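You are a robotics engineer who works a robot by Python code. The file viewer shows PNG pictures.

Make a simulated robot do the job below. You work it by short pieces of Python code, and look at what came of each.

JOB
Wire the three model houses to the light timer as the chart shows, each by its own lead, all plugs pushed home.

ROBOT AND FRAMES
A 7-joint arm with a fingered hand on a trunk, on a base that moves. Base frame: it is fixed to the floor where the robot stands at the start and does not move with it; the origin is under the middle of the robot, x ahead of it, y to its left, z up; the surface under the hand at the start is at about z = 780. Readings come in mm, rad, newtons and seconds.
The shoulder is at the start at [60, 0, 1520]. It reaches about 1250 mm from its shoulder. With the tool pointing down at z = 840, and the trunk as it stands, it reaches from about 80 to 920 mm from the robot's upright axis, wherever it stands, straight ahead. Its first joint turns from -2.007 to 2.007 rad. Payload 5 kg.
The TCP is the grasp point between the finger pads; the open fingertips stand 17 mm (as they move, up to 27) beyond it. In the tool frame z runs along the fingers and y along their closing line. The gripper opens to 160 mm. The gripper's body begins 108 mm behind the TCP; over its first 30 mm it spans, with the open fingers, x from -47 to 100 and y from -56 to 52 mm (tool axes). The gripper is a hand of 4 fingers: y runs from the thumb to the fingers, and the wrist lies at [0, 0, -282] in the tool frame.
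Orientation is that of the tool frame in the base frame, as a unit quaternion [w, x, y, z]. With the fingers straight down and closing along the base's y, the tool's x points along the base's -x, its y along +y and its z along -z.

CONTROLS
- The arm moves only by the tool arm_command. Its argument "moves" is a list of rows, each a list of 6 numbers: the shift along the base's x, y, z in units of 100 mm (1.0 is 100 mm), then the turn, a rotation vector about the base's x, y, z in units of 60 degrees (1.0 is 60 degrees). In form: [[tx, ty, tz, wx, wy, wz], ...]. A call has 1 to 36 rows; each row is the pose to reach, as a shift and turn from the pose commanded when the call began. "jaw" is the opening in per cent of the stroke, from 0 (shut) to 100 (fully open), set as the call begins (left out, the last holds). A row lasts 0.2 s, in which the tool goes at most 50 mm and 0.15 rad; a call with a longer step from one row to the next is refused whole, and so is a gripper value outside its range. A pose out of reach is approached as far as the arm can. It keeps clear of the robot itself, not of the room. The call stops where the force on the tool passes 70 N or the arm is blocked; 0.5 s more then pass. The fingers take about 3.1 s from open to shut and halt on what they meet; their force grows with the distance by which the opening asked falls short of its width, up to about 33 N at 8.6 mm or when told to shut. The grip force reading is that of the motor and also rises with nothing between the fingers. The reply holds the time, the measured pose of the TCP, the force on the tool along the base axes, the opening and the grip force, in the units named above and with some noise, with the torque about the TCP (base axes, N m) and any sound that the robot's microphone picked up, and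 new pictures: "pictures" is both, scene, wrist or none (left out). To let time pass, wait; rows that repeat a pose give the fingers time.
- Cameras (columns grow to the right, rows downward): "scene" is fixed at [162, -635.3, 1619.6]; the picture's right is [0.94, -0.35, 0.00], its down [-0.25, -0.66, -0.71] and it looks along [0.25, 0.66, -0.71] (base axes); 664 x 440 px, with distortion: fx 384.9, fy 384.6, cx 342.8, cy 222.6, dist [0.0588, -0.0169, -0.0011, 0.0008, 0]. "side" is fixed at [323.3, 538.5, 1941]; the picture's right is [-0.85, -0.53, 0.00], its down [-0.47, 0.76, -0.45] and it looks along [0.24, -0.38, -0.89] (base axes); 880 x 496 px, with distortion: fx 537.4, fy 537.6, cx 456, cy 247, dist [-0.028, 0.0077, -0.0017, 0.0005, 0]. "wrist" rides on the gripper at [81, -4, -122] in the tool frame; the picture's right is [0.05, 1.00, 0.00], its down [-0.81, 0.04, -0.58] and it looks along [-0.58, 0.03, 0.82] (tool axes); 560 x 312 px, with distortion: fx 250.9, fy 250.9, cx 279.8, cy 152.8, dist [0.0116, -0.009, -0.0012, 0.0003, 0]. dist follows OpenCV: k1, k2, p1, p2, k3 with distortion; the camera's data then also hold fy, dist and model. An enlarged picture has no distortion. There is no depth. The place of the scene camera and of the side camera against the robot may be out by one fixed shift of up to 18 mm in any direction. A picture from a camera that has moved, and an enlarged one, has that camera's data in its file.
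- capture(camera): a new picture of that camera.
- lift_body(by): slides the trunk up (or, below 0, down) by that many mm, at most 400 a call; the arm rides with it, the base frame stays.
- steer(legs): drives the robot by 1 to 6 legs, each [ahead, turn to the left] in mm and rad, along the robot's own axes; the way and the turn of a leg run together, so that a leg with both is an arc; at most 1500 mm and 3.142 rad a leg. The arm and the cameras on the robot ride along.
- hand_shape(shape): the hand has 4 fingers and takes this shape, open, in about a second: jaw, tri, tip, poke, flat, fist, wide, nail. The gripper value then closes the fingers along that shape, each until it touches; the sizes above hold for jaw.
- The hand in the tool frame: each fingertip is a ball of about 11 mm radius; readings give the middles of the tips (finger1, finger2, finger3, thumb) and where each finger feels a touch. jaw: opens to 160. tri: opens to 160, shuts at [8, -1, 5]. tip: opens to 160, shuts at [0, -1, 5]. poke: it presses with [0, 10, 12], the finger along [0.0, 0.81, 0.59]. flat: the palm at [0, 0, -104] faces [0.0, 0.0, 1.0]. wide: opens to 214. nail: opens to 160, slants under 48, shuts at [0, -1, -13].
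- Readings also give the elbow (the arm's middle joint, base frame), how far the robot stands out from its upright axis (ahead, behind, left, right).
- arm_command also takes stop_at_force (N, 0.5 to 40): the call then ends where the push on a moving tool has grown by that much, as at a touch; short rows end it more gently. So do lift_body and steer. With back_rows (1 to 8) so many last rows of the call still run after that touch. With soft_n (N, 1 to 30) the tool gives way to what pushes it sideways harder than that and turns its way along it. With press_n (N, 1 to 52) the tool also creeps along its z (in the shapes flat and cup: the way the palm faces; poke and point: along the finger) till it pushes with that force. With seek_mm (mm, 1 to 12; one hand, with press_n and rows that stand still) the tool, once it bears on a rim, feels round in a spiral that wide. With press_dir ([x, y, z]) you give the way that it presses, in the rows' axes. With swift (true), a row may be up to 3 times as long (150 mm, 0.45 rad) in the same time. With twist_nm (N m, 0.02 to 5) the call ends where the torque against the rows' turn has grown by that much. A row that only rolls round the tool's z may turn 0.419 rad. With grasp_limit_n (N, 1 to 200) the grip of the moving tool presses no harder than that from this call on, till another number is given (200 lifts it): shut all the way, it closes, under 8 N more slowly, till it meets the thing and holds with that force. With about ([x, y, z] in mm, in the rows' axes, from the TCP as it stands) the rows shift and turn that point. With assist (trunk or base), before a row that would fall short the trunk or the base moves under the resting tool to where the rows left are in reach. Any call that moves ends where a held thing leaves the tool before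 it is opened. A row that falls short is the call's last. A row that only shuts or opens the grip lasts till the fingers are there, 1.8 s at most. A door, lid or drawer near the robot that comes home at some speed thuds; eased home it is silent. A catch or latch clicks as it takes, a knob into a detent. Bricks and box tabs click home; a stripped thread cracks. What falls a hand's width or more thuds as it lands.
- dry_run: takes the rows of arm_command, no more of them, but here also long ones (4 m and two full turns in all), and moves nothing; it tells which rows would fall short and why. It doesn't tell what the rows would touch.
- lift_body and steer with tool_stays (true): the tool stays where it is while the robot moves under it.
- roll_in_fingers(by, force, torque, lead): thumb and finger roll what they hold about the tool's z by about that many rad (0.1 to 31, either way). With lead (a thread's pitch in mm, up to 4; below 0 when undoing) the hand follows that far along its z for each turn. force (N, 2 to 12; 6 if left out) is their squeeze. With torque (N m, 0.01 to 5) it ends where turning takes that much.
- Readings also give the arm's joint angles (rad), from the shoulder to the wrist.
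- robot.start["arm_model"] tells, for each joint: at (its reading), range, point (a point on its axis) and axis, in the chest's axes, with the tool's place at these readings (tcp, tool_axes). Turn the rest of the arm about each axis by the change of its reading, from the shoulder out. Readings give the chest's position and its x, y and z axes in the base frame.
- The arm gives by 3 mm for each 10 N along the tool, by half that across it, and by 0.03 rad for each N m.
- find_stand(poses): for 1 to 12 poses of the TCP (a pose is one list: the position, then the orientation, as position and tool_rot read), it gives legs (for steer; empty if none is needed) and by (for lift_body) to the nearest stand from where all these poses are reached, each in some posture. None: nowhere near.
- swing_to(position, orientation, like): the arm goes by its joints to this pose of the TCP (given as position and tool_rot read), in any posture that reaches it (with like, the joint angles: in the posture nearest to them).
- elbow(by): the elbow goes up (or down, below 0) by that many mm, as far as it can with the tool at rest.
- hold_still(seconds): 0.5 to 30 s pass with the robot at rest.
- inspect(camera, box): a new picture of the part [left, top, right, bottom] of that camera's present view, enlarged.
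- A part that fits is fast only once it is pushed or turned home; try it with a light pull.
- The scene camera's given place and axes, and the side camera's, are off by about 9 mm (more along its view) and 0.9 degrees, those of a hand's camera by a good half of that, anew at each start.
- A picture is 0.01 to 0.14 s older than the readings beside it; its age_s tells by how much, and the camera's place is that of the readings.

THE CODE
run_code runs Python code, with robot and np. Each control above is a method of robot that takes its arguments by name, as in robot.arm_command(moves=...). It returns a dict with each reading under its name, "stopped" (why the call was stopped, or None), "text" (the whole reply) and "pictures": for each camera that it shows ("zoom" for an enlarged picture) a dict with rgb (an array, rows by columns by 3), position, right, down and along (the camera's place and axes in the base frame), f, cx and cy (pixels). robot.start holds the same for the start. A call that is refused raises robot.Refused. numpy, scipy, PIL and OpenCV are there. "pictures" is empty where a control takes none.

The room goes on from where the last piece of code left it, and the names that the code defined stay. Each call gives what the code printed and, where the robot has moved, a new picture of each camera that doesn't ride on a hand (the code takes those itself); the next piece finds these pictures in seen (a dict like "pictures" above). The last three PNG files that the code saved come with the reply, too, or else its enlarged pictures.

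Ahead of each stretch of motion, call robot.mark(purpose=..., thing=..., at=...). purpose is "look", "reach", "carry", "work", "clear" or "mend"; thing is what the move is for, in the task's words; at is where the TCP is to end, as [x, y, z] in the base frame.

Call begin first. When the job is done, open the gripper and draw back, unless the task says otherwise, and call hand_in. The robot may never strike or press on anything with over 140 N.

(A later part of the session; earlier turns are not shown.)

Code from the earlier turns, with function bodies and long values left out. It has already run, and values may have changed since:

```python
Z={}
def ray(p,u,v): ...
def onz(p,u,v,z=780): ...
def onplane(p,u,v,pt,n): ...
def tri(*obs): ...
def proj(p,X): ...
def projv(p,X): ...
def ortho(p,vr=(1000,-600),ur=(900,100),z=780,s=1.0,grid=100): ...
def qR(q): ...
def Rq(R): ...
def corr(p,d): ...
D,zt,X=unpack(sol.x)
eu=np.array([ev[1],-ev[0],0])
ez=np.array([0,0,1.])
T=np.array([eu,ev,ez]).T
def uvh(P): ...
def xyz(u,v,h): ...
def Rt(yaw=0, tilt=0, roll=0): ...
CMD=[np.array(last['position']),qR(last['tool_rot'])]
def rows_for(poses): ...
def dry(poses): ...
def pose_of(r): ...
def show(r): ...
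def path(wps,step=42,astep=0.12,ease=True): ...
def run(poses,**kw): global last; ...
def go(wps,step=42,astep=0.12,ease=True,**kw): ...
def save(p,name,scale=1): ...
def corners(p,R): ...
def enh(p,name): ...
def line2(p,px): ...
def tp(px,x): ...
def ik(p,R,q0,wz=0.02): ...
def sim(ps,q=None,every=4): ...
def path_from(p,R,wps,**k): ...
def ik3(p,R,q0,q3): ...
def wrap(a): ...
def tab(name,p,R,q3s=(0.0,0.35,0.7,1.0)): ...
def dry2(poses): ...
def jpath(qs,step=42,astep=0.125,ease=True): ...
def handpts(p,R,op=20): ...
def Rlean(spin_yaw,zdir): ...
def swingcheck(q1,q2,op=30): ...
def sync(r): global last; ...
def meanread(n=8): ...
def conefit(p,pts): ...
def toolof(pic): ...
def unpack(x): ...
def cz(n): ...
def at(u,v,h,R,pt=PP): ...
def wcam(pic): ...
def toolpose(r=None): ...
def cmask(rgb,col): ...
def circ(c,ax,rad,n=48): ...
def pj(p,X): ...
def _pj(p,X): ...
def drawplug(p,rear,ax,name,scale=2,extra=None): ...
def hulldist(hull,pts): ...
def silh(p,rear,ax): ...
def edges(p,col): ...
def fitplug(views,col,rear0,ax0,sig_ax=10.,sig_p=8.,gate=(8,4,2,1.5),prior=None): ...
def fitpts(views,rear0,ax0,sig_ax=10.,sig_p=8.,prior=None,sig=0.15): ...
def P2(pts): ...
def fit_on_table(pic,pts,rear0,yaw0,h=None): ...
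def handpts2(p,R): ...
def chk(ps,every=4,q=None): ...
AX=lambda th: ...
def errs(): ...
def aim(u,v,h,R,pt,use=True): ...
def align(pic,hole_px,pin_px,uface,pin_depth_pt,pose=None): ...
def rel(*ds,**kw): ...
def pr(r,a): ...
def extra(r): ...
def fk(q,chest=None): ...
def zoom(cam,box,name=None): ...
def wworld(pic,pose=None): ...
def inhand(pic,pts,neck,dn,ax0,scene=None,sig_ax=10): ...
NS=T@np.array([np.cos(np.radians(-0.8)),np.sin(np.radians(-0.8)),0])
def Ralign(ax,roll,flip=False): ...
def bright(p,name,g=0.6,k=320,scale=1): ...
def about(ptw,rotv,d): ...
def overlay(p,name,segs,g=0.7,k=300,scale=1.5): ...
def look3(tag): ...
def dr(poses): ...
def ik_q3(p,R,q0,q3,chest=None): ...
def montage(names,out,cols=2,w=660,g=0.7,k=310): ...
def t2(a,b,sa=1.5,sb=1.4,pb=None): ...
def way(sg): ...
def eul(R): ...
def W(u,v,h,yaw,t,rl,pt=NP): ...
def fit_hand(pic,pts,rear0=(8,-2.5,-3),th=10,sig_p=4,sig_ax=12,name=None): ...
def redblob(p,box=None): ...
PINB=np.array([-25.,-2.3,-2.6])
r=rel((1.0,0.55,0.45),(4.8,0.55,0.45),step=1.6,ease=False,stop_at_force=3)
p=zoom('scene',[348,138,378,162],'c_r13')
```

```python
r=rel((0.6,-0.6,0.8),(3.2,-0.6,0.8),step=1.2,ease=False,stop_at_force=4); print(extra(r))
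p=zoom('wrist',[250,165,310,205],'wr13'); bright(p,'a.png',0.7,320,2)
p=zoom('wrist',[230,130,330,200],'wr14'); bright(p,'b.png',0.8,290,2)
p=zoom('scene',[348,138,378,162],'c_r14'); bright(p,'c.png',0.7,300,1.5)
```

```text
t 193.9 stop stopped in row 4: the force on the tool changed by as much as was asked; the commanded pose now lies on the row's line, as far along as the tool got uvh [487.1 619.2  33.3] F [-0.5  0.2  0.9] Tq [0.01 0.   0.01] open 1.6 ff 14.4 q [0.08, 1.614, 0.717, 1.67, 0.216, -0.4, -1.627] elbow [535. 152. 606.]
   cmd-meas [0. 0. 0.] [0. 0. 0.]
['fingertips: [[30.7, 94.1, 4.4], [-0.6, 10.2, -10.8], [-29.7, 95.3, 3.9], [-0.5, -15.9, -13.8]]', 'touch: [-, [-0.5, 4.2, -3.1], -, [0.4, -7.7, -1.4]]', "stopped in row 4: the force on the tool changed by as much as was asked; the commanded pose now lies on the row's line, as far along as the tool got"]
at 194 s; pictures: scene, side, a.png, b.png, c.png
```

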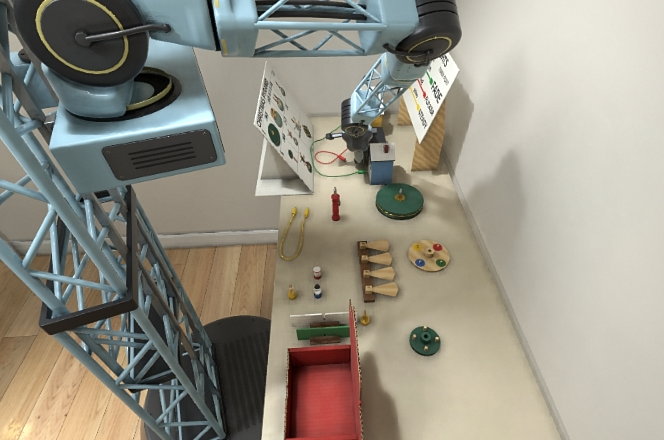

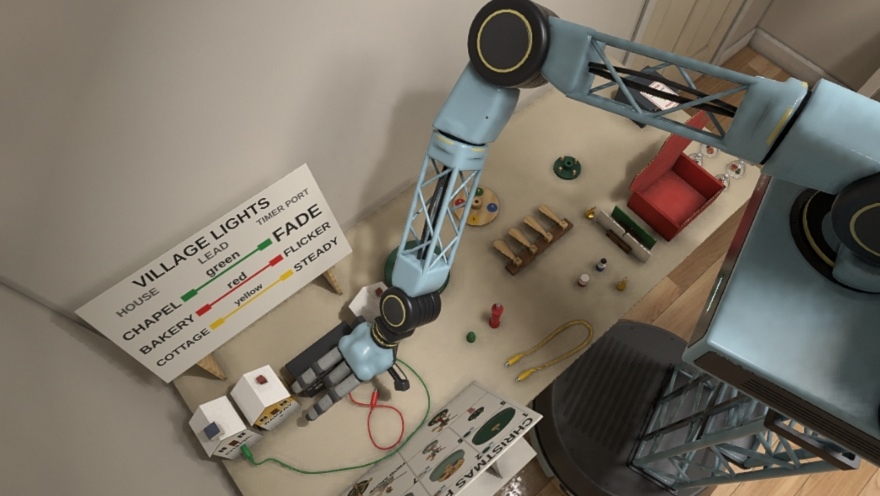

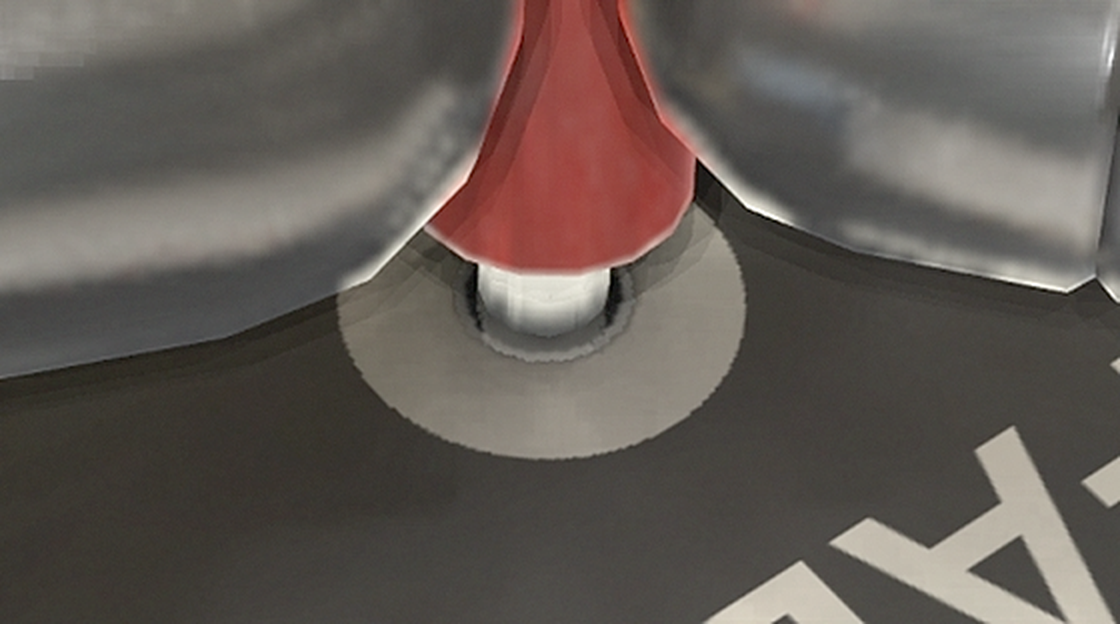

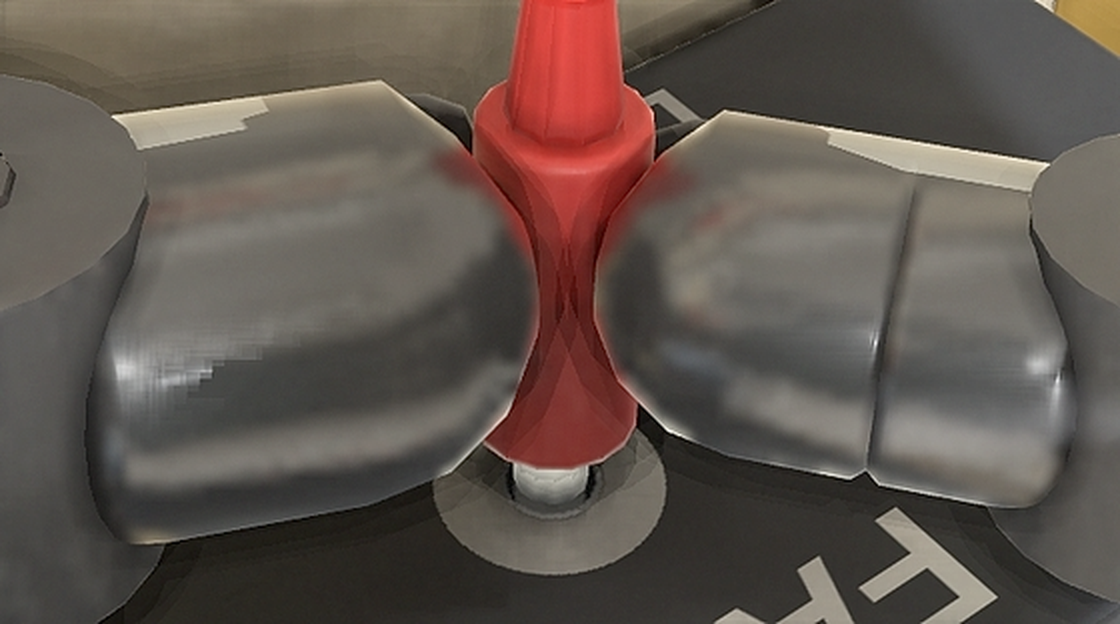

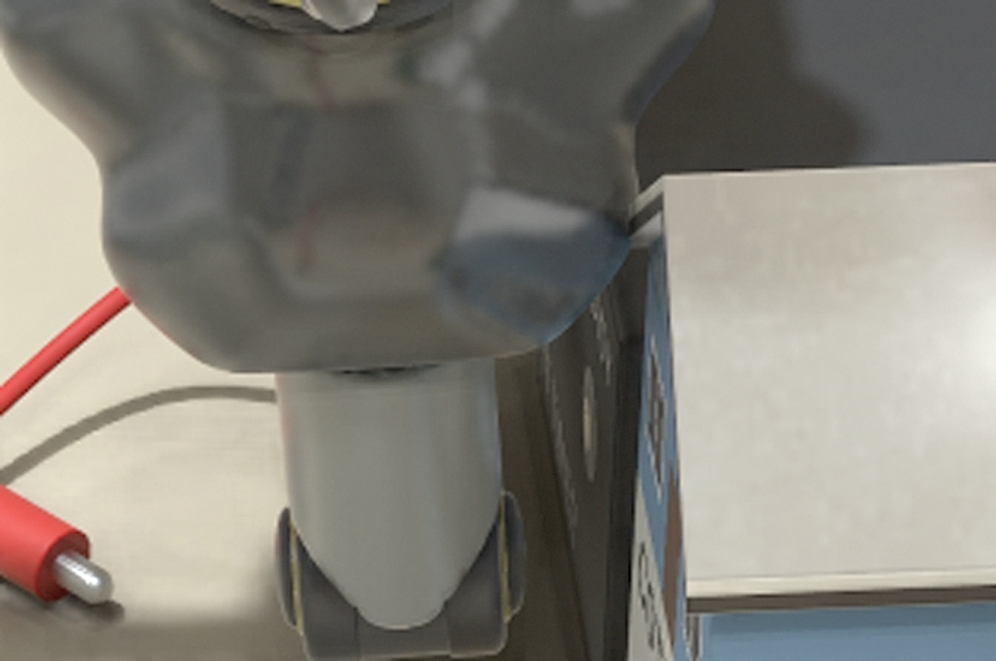

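```python
r=rel((4.4,0,0),step=1.2,ease=False,grasp_limit_n=26); print(extra(r))
p=zoom('wrist',[250,165,310,205],'wr15'); bright(p,'a.png',0.7,320,2)
p=zoom('wrist',[230,130,330,200],'wr16'); bright(p,'b.png',0.8,290,2)
p=zoom('scene',[348,138,378,162],'c_r15'); bright(p,'c.png',0.7,300,1.5)
```

```text
t 195.2 stop None uvh [487.8 617.6  34. ] F [-6.9  2.6  1.4] Tq [-0.04 -0.1  -0.05] open 1.1 ff 25.8 q [0.082, 1.611, 0.716, 1.669, 0.215, -0.391, -1.627] elbow [537. 155. 608.]
   cmd-meas [ 3.7  1.6 -0.7] [-0.01 -0.14 -0.28]
['fingertips: [[30.4, 94.8, 3.5], [-0.2, 11.2, -11.6], [-29.6, 94.8, 5.5], [0.3, -16.8, -12.4]]', 'touch: [-, [-1.8, 3.6, -2.1], -, [0.8, -7.4, -2.5]]']
at 195 s; pictures: scene, side, a.png, b.png, c.png
```

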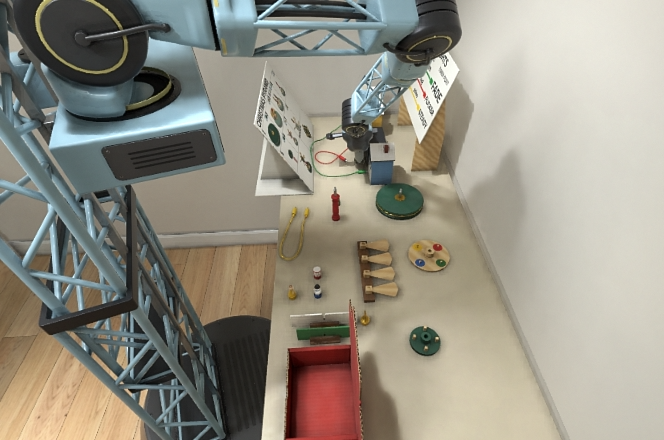

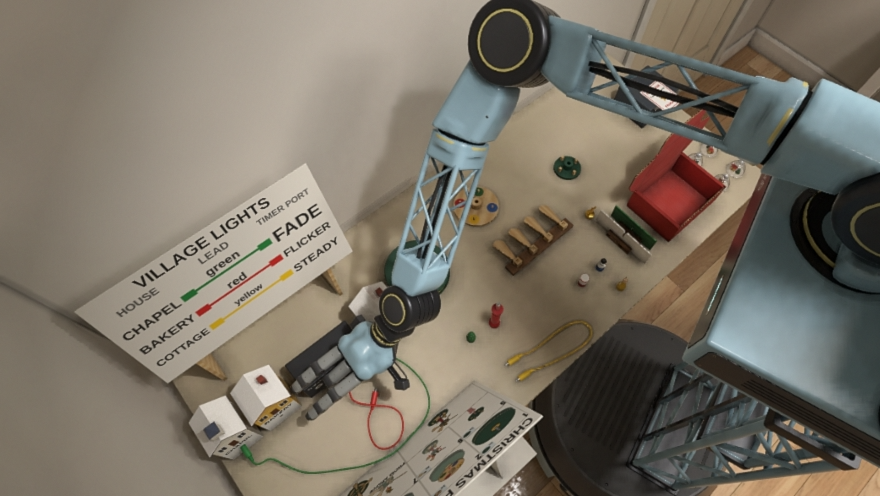

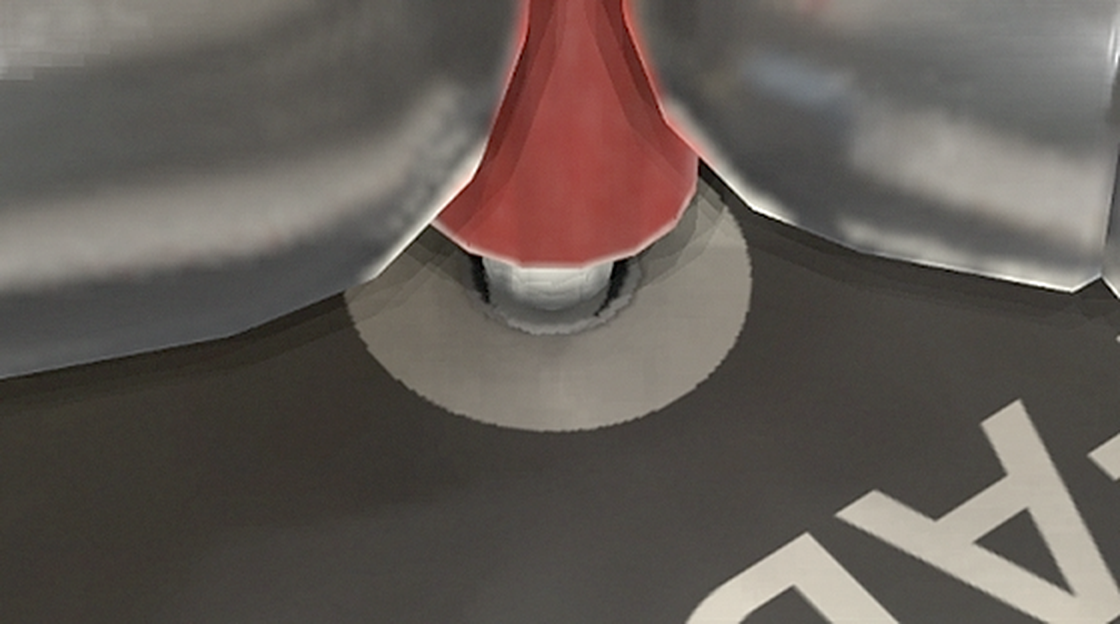

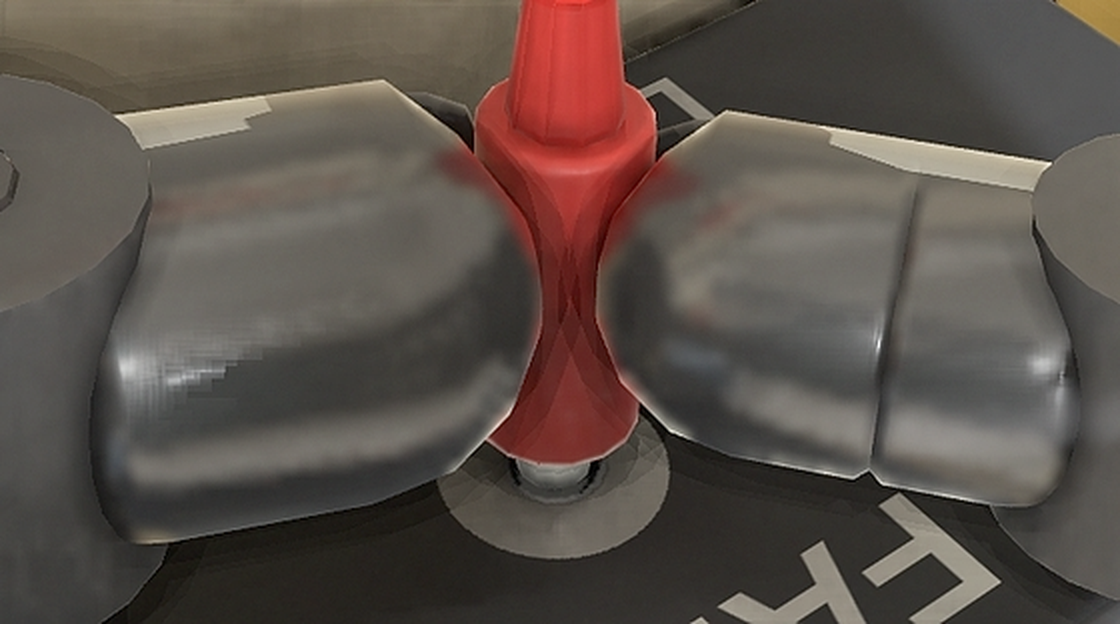

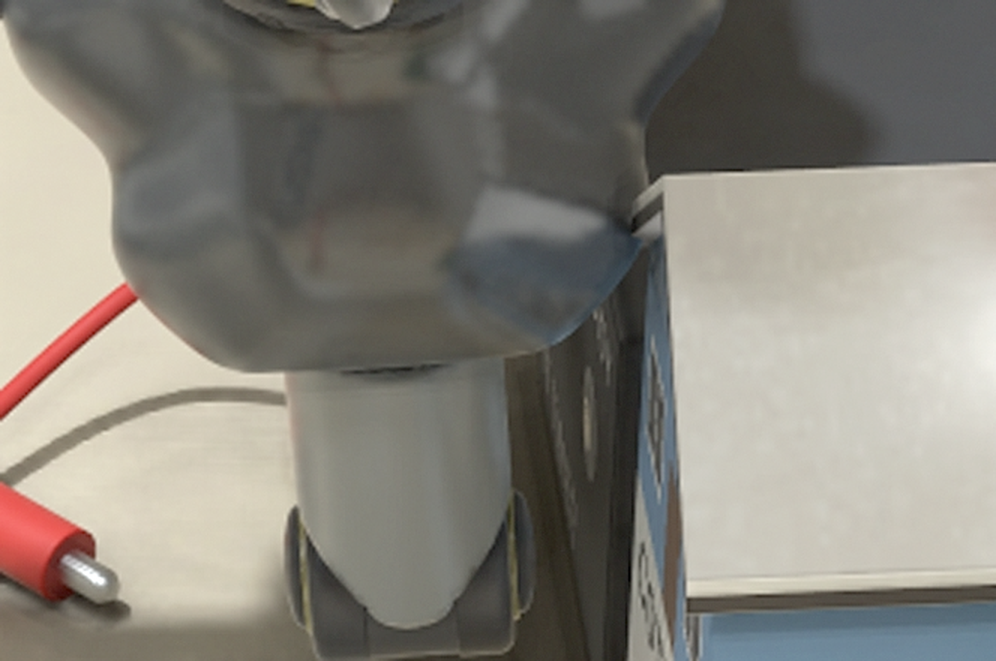

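```python
p0,R0_=CMD; z=R0_[:,2]
base=p0-NS*3.2
Rj=Rt(-0.8,28,24)
robot.mark(purpose='clear',thing='red plug resting in the port',at=list(xyz(448,610,100)))
ps=[(base,R0_),(base,R0_),(base-z*4-NS*1,R0_)]
CM0=list(CMD); CMD[:]=ps[-1]
ps+=path([(base-z*18-NS*7+ez*6,R0_),(xyz(462,604,72),Rt(-0.8,16,32)),(xyz(448,610,100),Rj)],step=24)
CMD[:]=CM0
r=run(ps,jaw=12,grasp_limit_n=200); print(extra(r))
p=zoom('scene',[340,130,380,162],'c_r16'); bright(p,'a.png',0.7,300,1.5)
p=zoom('side',[310,345,380,400],'s_r16'); bright(p,'b.png',0.7,300,1.3)
p=robot.capture(camera='wrist')['pictures']['wrist']; bright(p,'c.png',0.8,290,2)
```

```text
t 197.6 stop None uvh [448.  608.6 101.6] F [-0.9 -0.1  0.1] Tq [-0.05  0.04 -0.02] open 18.9 ff 0.1 q [-0.216, 1.419, 0.642, 1.855, 0.634, -0.929, -1.641] elbow [479. 289. 701.]
   cmd-meas [-0.   1.4 -1.6] [ 0.01 -0.38 -0.29]
['fingertips: [[30.3, 121.8, -13.0], [0.0, 20.1, -11.7], [-30.1, 120.7, -11.2], [-0.1, -22.6, -14.6]]']
at 198 s; pictures: scene, side, a.png, b.png, c.png
```

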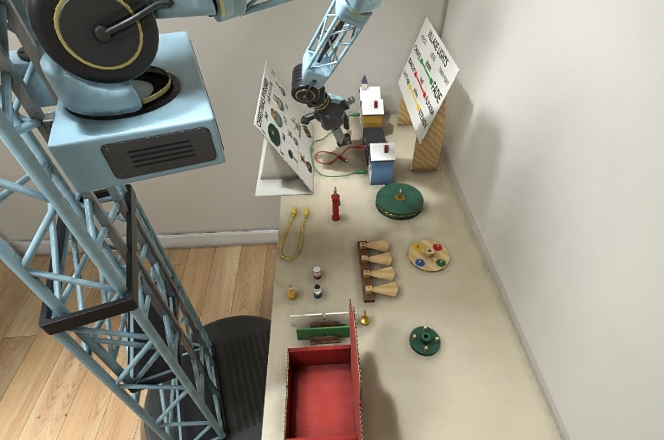

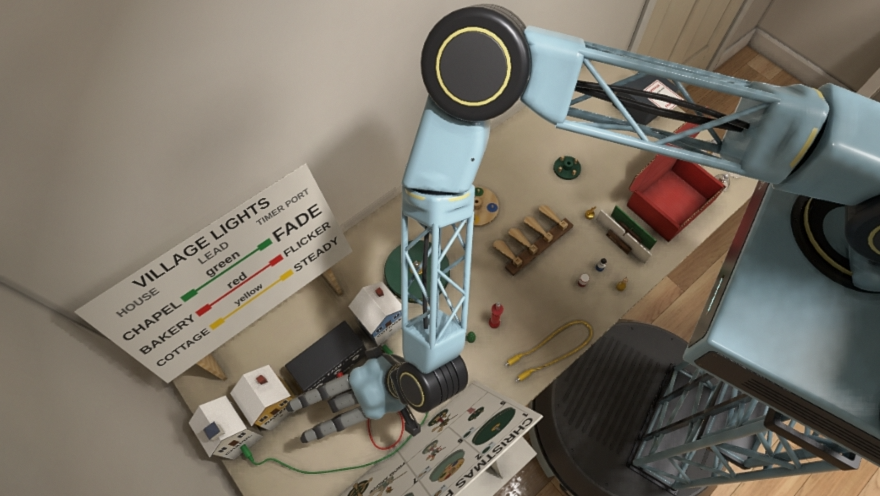

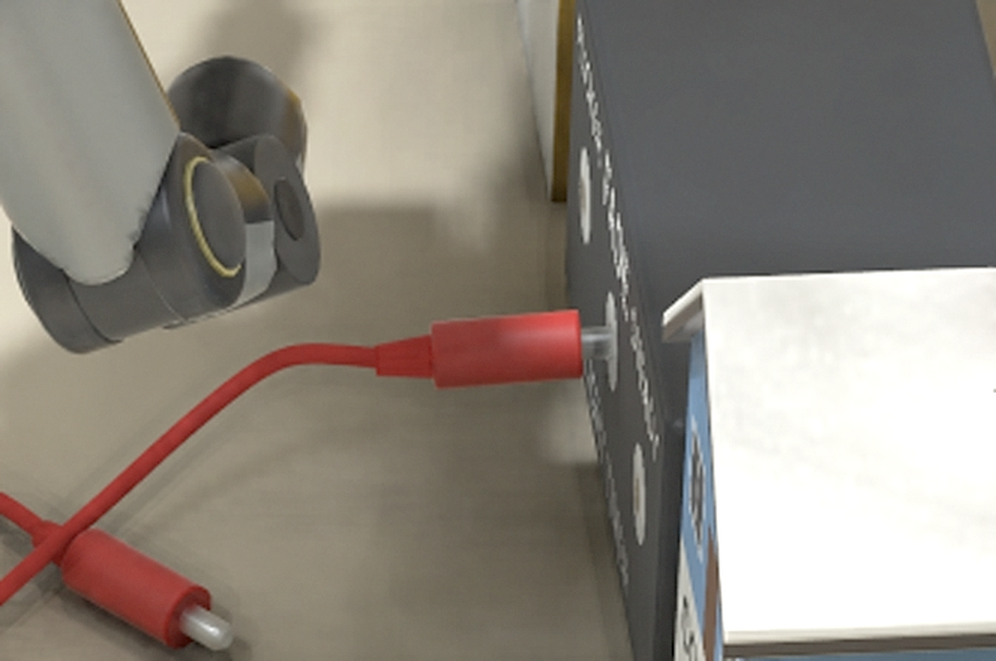

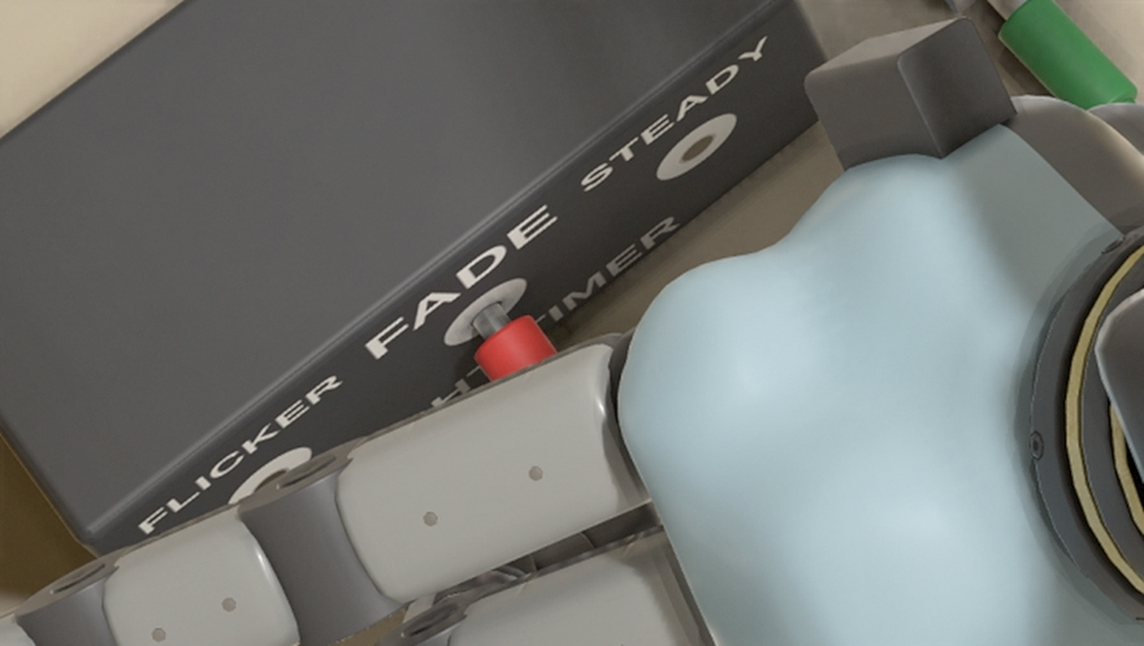

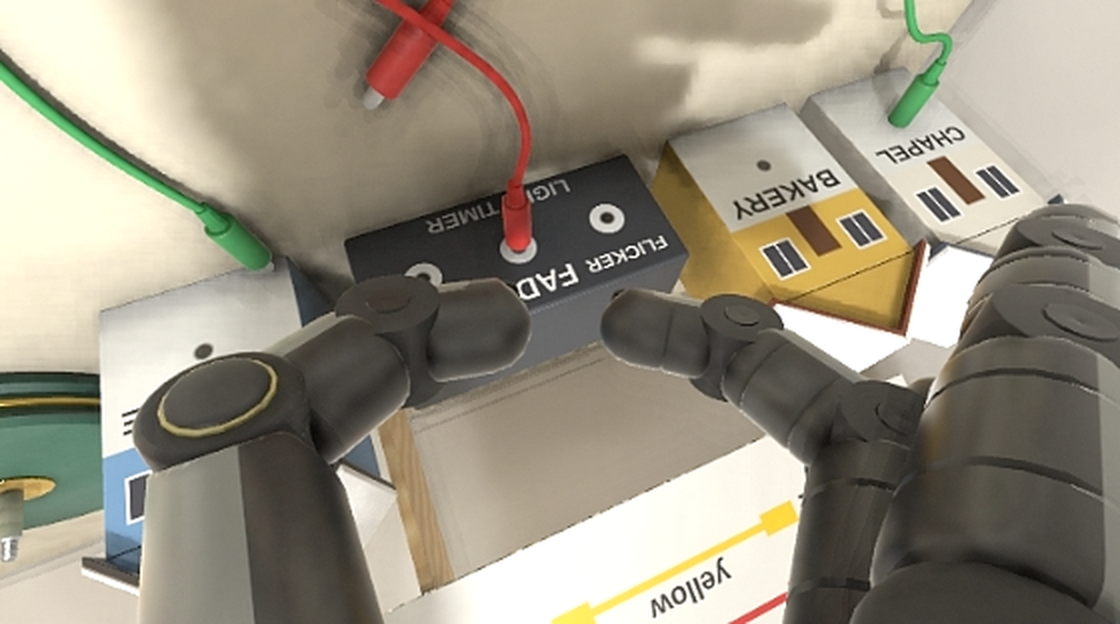

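```python
p=zoom('wrist',[225,75,295,135],'wr17'); bright(p,'a.png',0.8,290,2)
pw=dict(robot.capture(camera='wrist')['pictures']['wrist']); pw['pose']=toolpose(); ww=wworld(pw)
UF=509.8
for n,px,du in (('fade',(517.5,246),0),('flicker',(607,217),0.6),('bakery',(763.5,165),2.0),('cottage',(203,351),-2),('neckend',(516,186),-41.4),('rear',(516,203),-31.6)):
    print(n,uvh(onplane(ww,*P2(px),xyz(UF+du,0,0),eu)).round(1))
```

```text
fade [509.8 613.2  37.1]
flicker [510.4 659.2  37. ]
bakery [511.8 749.9  36.1]
cottage [507.8 478.   39.2]
neckend [468.4 614.4  37.4]
rear [478.2 613.9  37.7]
at 198 s; pictures: a.png
```

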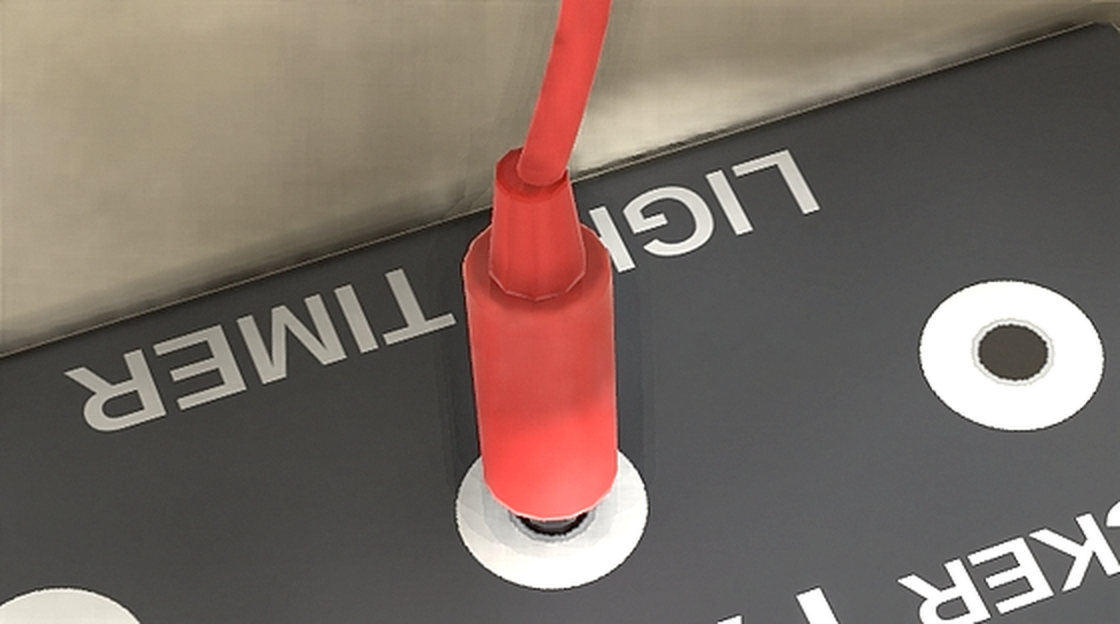

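```python
w=wworld(Z['wr17']); Q={}
for n,px,du in (('fade',(552,508),0),('flicker',(1012,353),0.6),('neckend',(532,173),-41.4),('rear',(537,268),-31.6)):
    Q[n]=uvh(onplane(w,*P2(px),xyz(UF+du,0,0),eu)); print(n,Q[n].round(1))
NK=Q['neckend']+0.1*(Q['rear']-Q['neckend'])
robot.mark(purpose='reach',thing='red plug, by its neck',at=list(xyz(*NK)))
r=robot.hand_shape(shape='jaw'); last=r; show(r)
PK=np.array([0,4.0,5.8]); Rk=Rt(-0.8,40,22)
pg,Rg=aim(NK[0],NK[1],NK[2]+1.0,Rk,PK)
pre=(pg+ez*24-eu*3,Rg)
ps=path([pre,(pg,Rg)],step=6.2,astep=0.03)
print(len(ps)); chk(ps,every=4)
r=run(ps,jaw=15,stop_at_force=6); print(extra(r))
p=zoom('wrist',[255,115,325,185],'wr18'); bright(p,'a.png',0.7,320,2)
p=zoom('scene',[340,130,380,162],'c_r18'); bright(p,'b.png',0.7,300,1.5)
p=zoom('scene',[290,100,370,180],'c_r19'); bright(p,'c.png',0.8,280,1.5)
```

```text
fade [509.8 613.4  38.5]
flicker [510.4 658.9  37.9]
neckend [468.4 614.5  36.3]
rear [478.2 614.   37.3]
t 198.5 stop None uvh [447.7 608.8 101.8] F [-0.3  0.1  1.1] Tq [ 0.06  0.02 -0.02] open 158.6 ff 0.1 q [-0.218, 1.419, 0.642, 1.854, 0.637, -0.93, -1.642] elbow [478. 289. 703.]
13
0 [449. 610.  98.] [-0.23  1.43  0.64  1.85  0.63 -0.95 -1.63] 0.0 u 257.0 483.0 elb [476. 293. 697.]
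4 [459. 611.  79.] [-0.29  1.48  0.61  1.79  0.63 -1.07 -1.61] 0.0 u 239.0 489.0 elb [460. 317. 670.]
8 [464. 611.  57.] [-0.34  1.54  0.59  1.73  0.63 -1.15 -1.59] 0.0 u 226.0 491.0 elb [445. 336. 641.]
12 [466. 611.  38.] [-0.34  1.57  0.58  1.69  0.62 -1.14 -1.58] 0.0 u 228.0 493.0 elb [443. 338. 626.]
t 201.8 stop None uvh [465.8 608.8  39.3] F [ 0.   0.  -0.7] Tq [-0.01 -0.01  0.  ] open 24.9 ff 0.1 q [-0.342, 1.56, 0.571, 1.695, 0.618, -1.129, -1.583] elbow [443. 335. 629.]
   cmd-meas [ 0.5  2.2 -0.8] [ 0.04 -0.22 -0.28]
['fingertips: [[29.9, 22.3, 5.6], [-0.3, 22.2, 6.4], [-29.5, 22.3, 5.5], [-0.6, -25.1, 3.5]]']
at 202 s; pictures: scene, side, a.png, b.png, c.png
```

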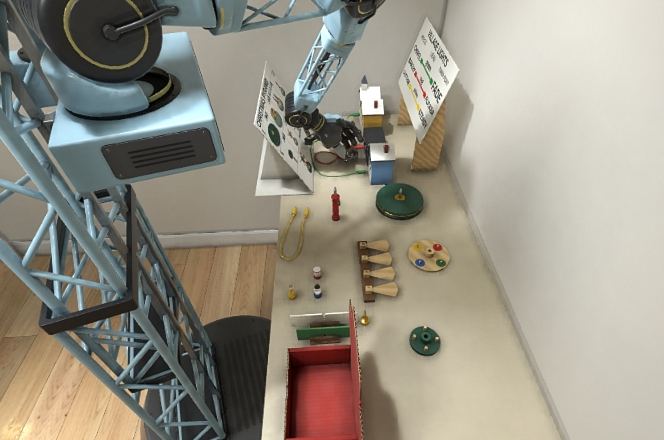

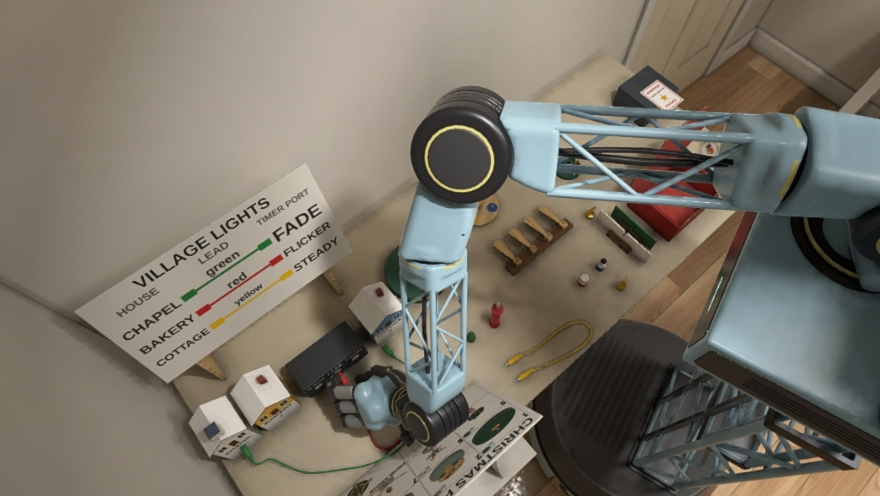

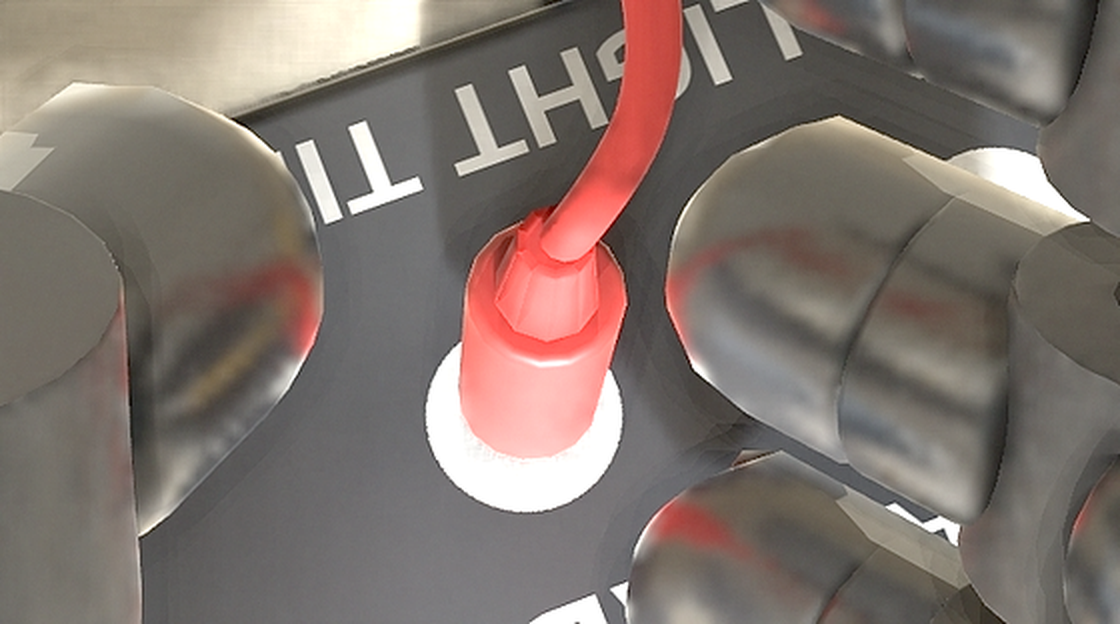

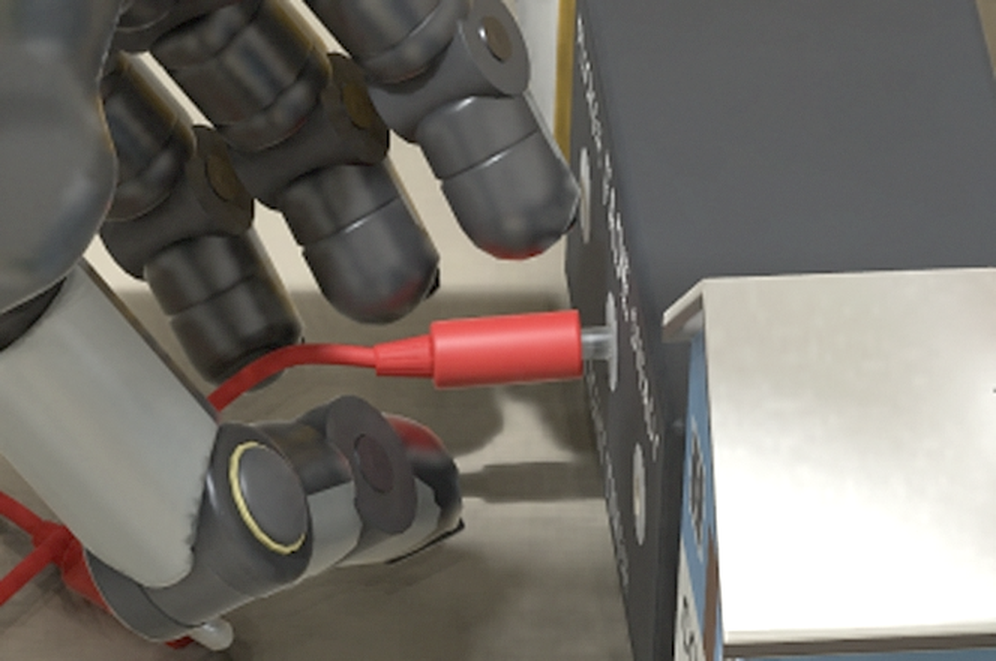

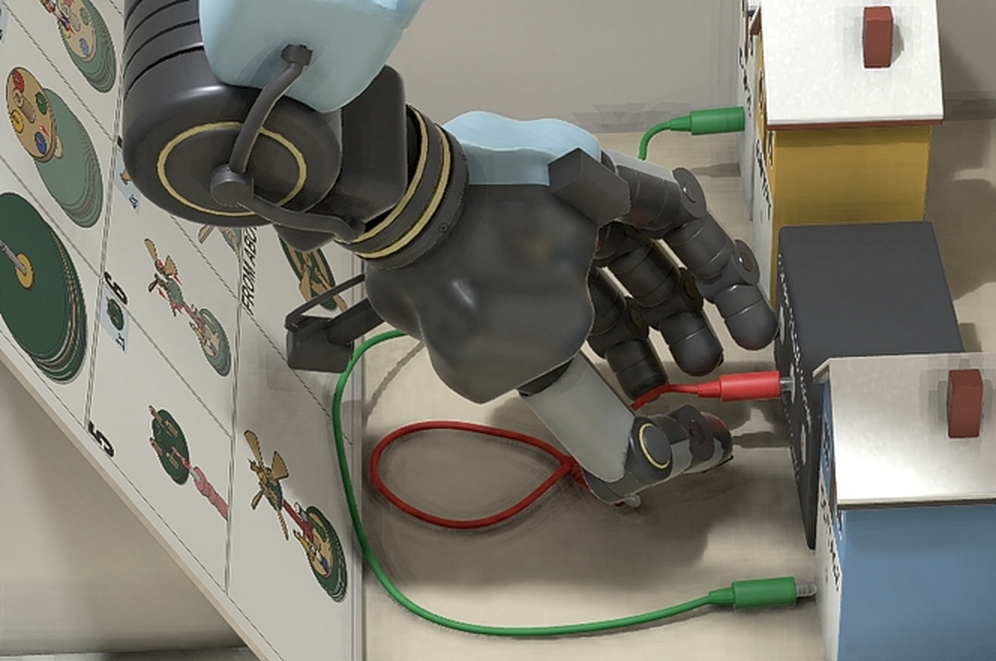

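```python
c19=cz('c_r19'); p,R=toolpose()
for px in ((287,365),(287,322),(345,375)):
    X_=onplane(c19,px[0]/1.5,px[1]/1.5,p+R@np.array([0,-19,0])-T@np.array([-1.8,-2,4]),R[:,1])+T@np.array([-1.8,-2,4]); a=uvh(X_)
    print((R.T@(X_-p)).round(1),a.round(1),'gap',(a[0]-(316-a[2]*np.tan(np.radians(30.3)))).round(1))
print([uvh(onz(c19,363/1.5,y_/1.5,zt+3)).round(0) for y_ in (200,400,640)])
r=run([(CMD[0]-ez*0.7,CMD[1])]*2,jaw=0,grasp_limit_n=7); print(extra(r))
r=rel((0.3,-2.0,6.0),step=3,ease=False,grasp_limit_n=12); print(extra(r))
p=zoom('wrist',[255,115,325,185],'wr20'); bright(p,'a.png',0.7,320,2)
p=zoom('scene',[340,130,380,162],'c_r20'); bright(p,'b.png',0.7,300,1.5)
p=zoom('side',[320,360,370,400],'s_r20'); bright(p,'c.png',0.7,300,1.3)
```

```text
[  97.   -19.  -156.3] [290.8 572.5  85.8] gap 25.0
[  75.2  -19.  -178.5] [293.1 560.7 114.4] gap 44.0
[  84.8  -19.  -134.1] [314.5 575.6  77.3] gap 43.7
[array([324., 829.,   3.]), array([321., 660.,   3.]), array([318., 489.,   3.])]
t 203.7 stop None uvh [465.6 608.7  39.4] F [-0.2 -0.6  0.4] Tq [0.03 0.01 0.03] open 0.0 ff 6.0 q [-0.342, 1.56, 0.571, 1.696, 0.618, -1.129, -1.583] elbow [445. 337. 630.]
   cmd-meas [ 0.7  2.3 -1.6] [ 0.04 -0.22 -0.28]
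['fingertips: [[30.3, 5.1, 6.1], [-0.1, 14.4, 6.6], [-30.2, -0.4, 4.8], [0.3, -10.9, 3.8]]', 'touch: [-, [0.1, 4.7, 8.8], -, [0.1, -1.1, 6.9]]']
t 204.9 stop None uvh [466.7 607.4  45.4] F [-1.7  0.8  0.3] Tq [-0.01  0.02 -0.01] open 0.0 ff 5.5 q [-0.339, 1.55, 0.571, 1.71, 0.62, -1.131, -1.581] elbow [445. 332. 635.]
   cmd-meas [-0.1  1.6 -1.6] [ 0.03 -0.37 -0.32]
['fingertips: [[30.0, 0.7, 5.1], [0.0, 15.1, 7.6], [-30.5, -3.0, 4.1], [0.1, -8.4, 2.8]]', 'touch: [-, [-0.3, 5.8, 8.7], -, [2.4, 1.6, 6.1]]']
at 205 s; pictures: scene, side, a.png, b.png, c.png
```

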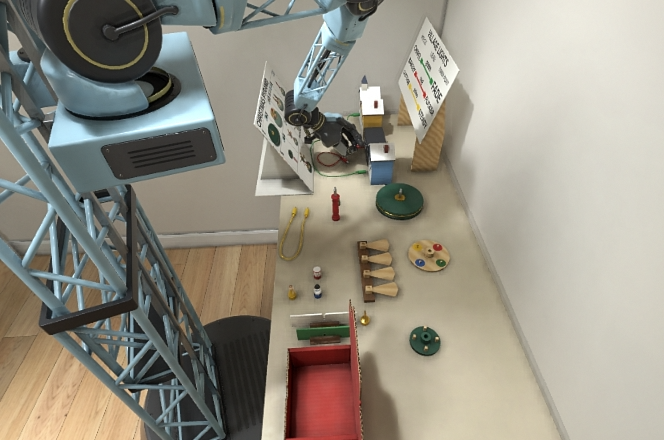

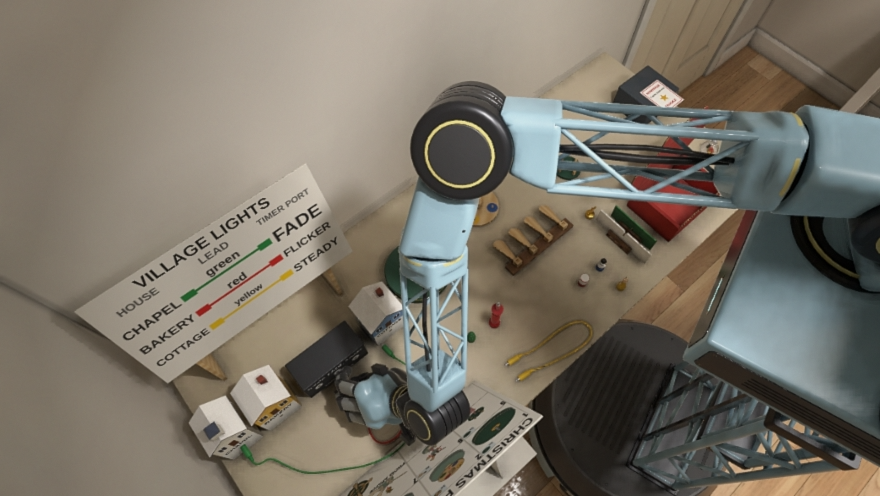

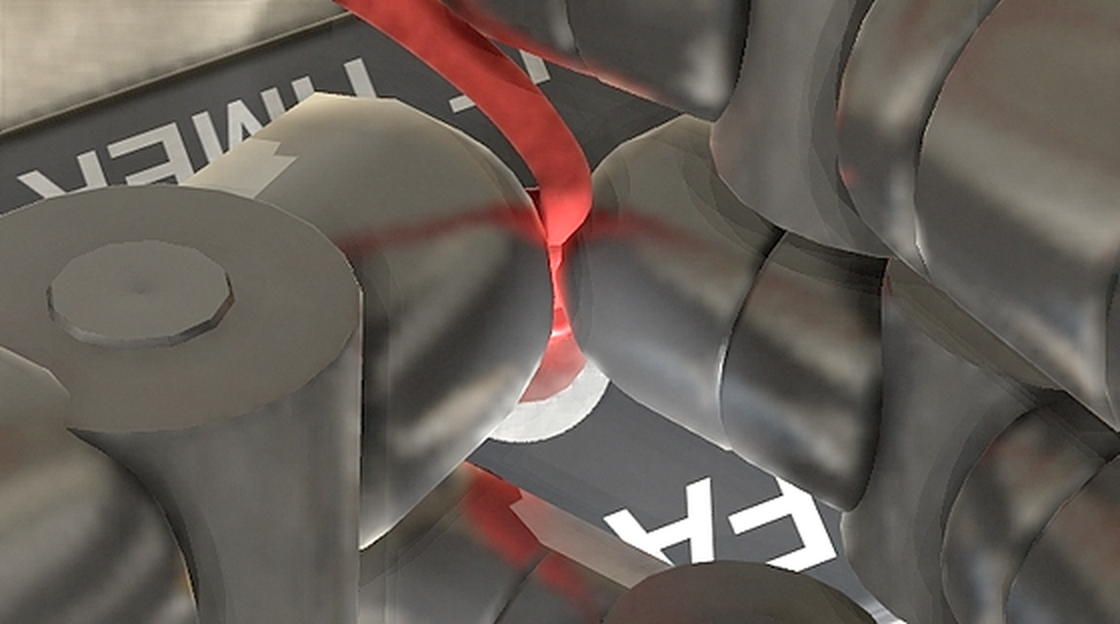

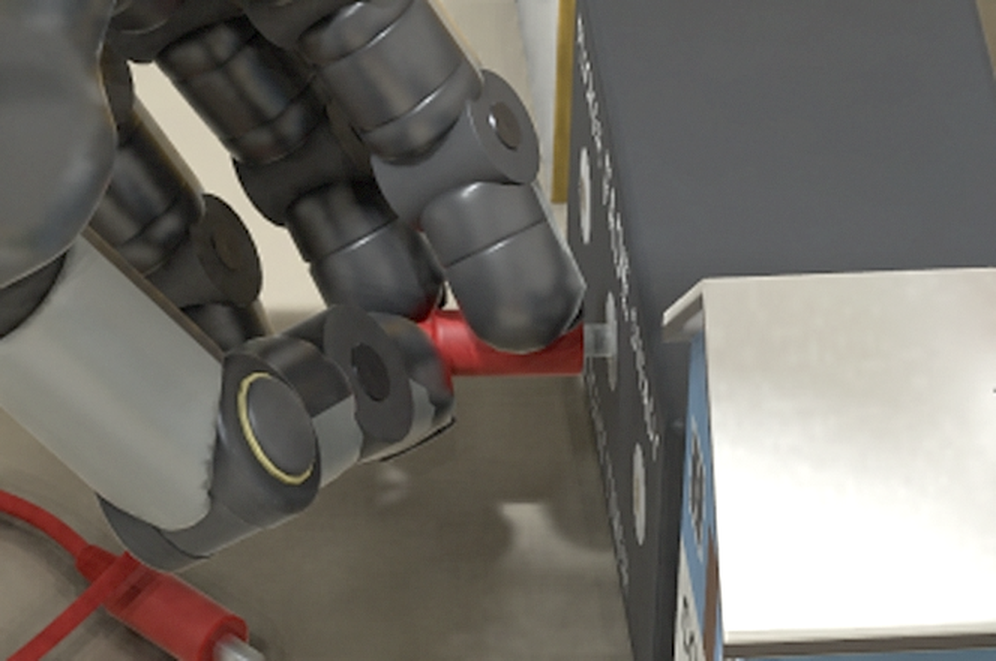

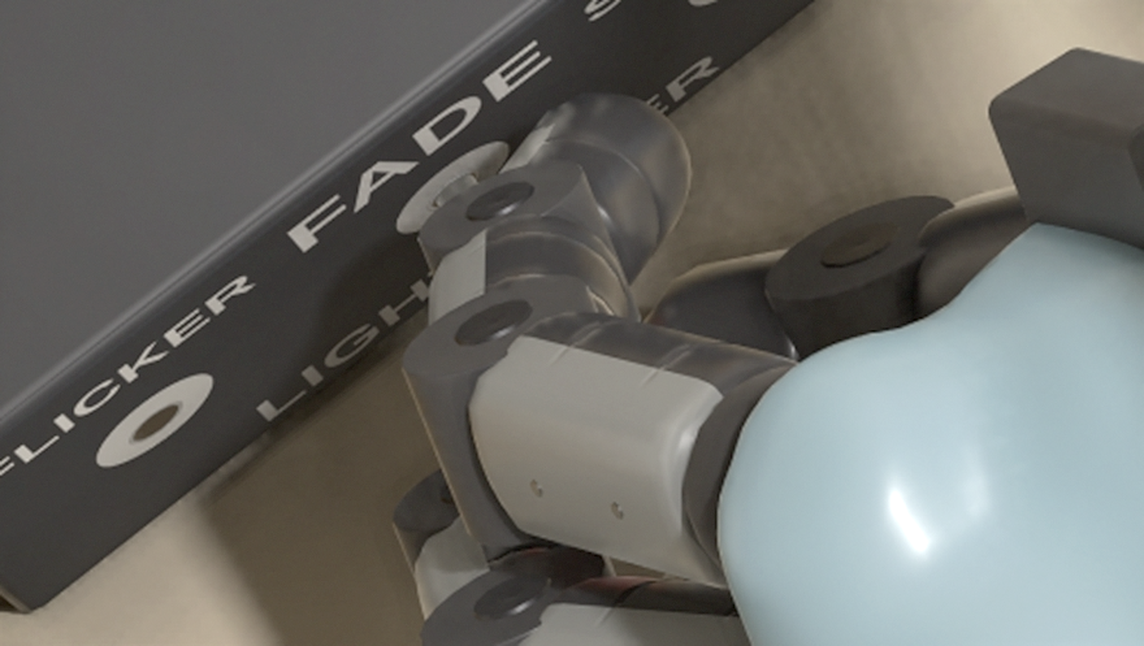

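```python
P_IN=CMD[0].copy(); pin_ref=toolpose()
robot.mark(purpose='carry',thing='red plug to the bakery',at=list(P_IN+T@np.array([-6,137,0])))
ps=[(P_IN+T@np.array(d,float),CMD[1]) for d in ((-1,0,0),(-4,0,0.2),(-8,0,0.5),(-11,3,1.5))]
CM0=list(CMD); CMD[:]=ps[-1]
ps+=path([(P_IN+T@np.array([-11,65,6.]),CM0[1]),(P_IN+T@np.array([-7.5,136.9,0.]),CM0[1])],step=30)
CMD[:]=CM0
r=run(ps,grasp_limit_n=12); print(extra(r))
p=zoom('wrist',[255,115,325,185],'wr21'); bright(p,'a.png',0.7,320,2)
p=zoom('scene',[343,116,373,140],'c_r21'); bright(p,'b.png',0.7,300,1.5)
p=zoom('side',[262,402,306,442],'s_r21'); bright(p,'c.png',0.7,300,1.3)
```

```text
t 207.6 stop None uvh [455.3 743.9  46. ] F [ 0.9 -0.6  0.3] Tq [-0.01  0.01  0.  ] open 0.0 ff 12.2 q [-0.503, 1.607, 0.646, 1.375, 0.82, -1.037, -1.791] elbow [384. 395. 604.]
   cmd-meas [ 3.8  2.  -2.2] [-0.01 -0.24 -0.18]
['fingertips: [[30.4, 0.7, 3.6], [0.2, 11.1, 7.5], [-30.2, 0.8, 4.6], [0.2, -4.4, 2.0]]']
at 209 s; pictures: scene, side, a.png, b.png, c.png
```

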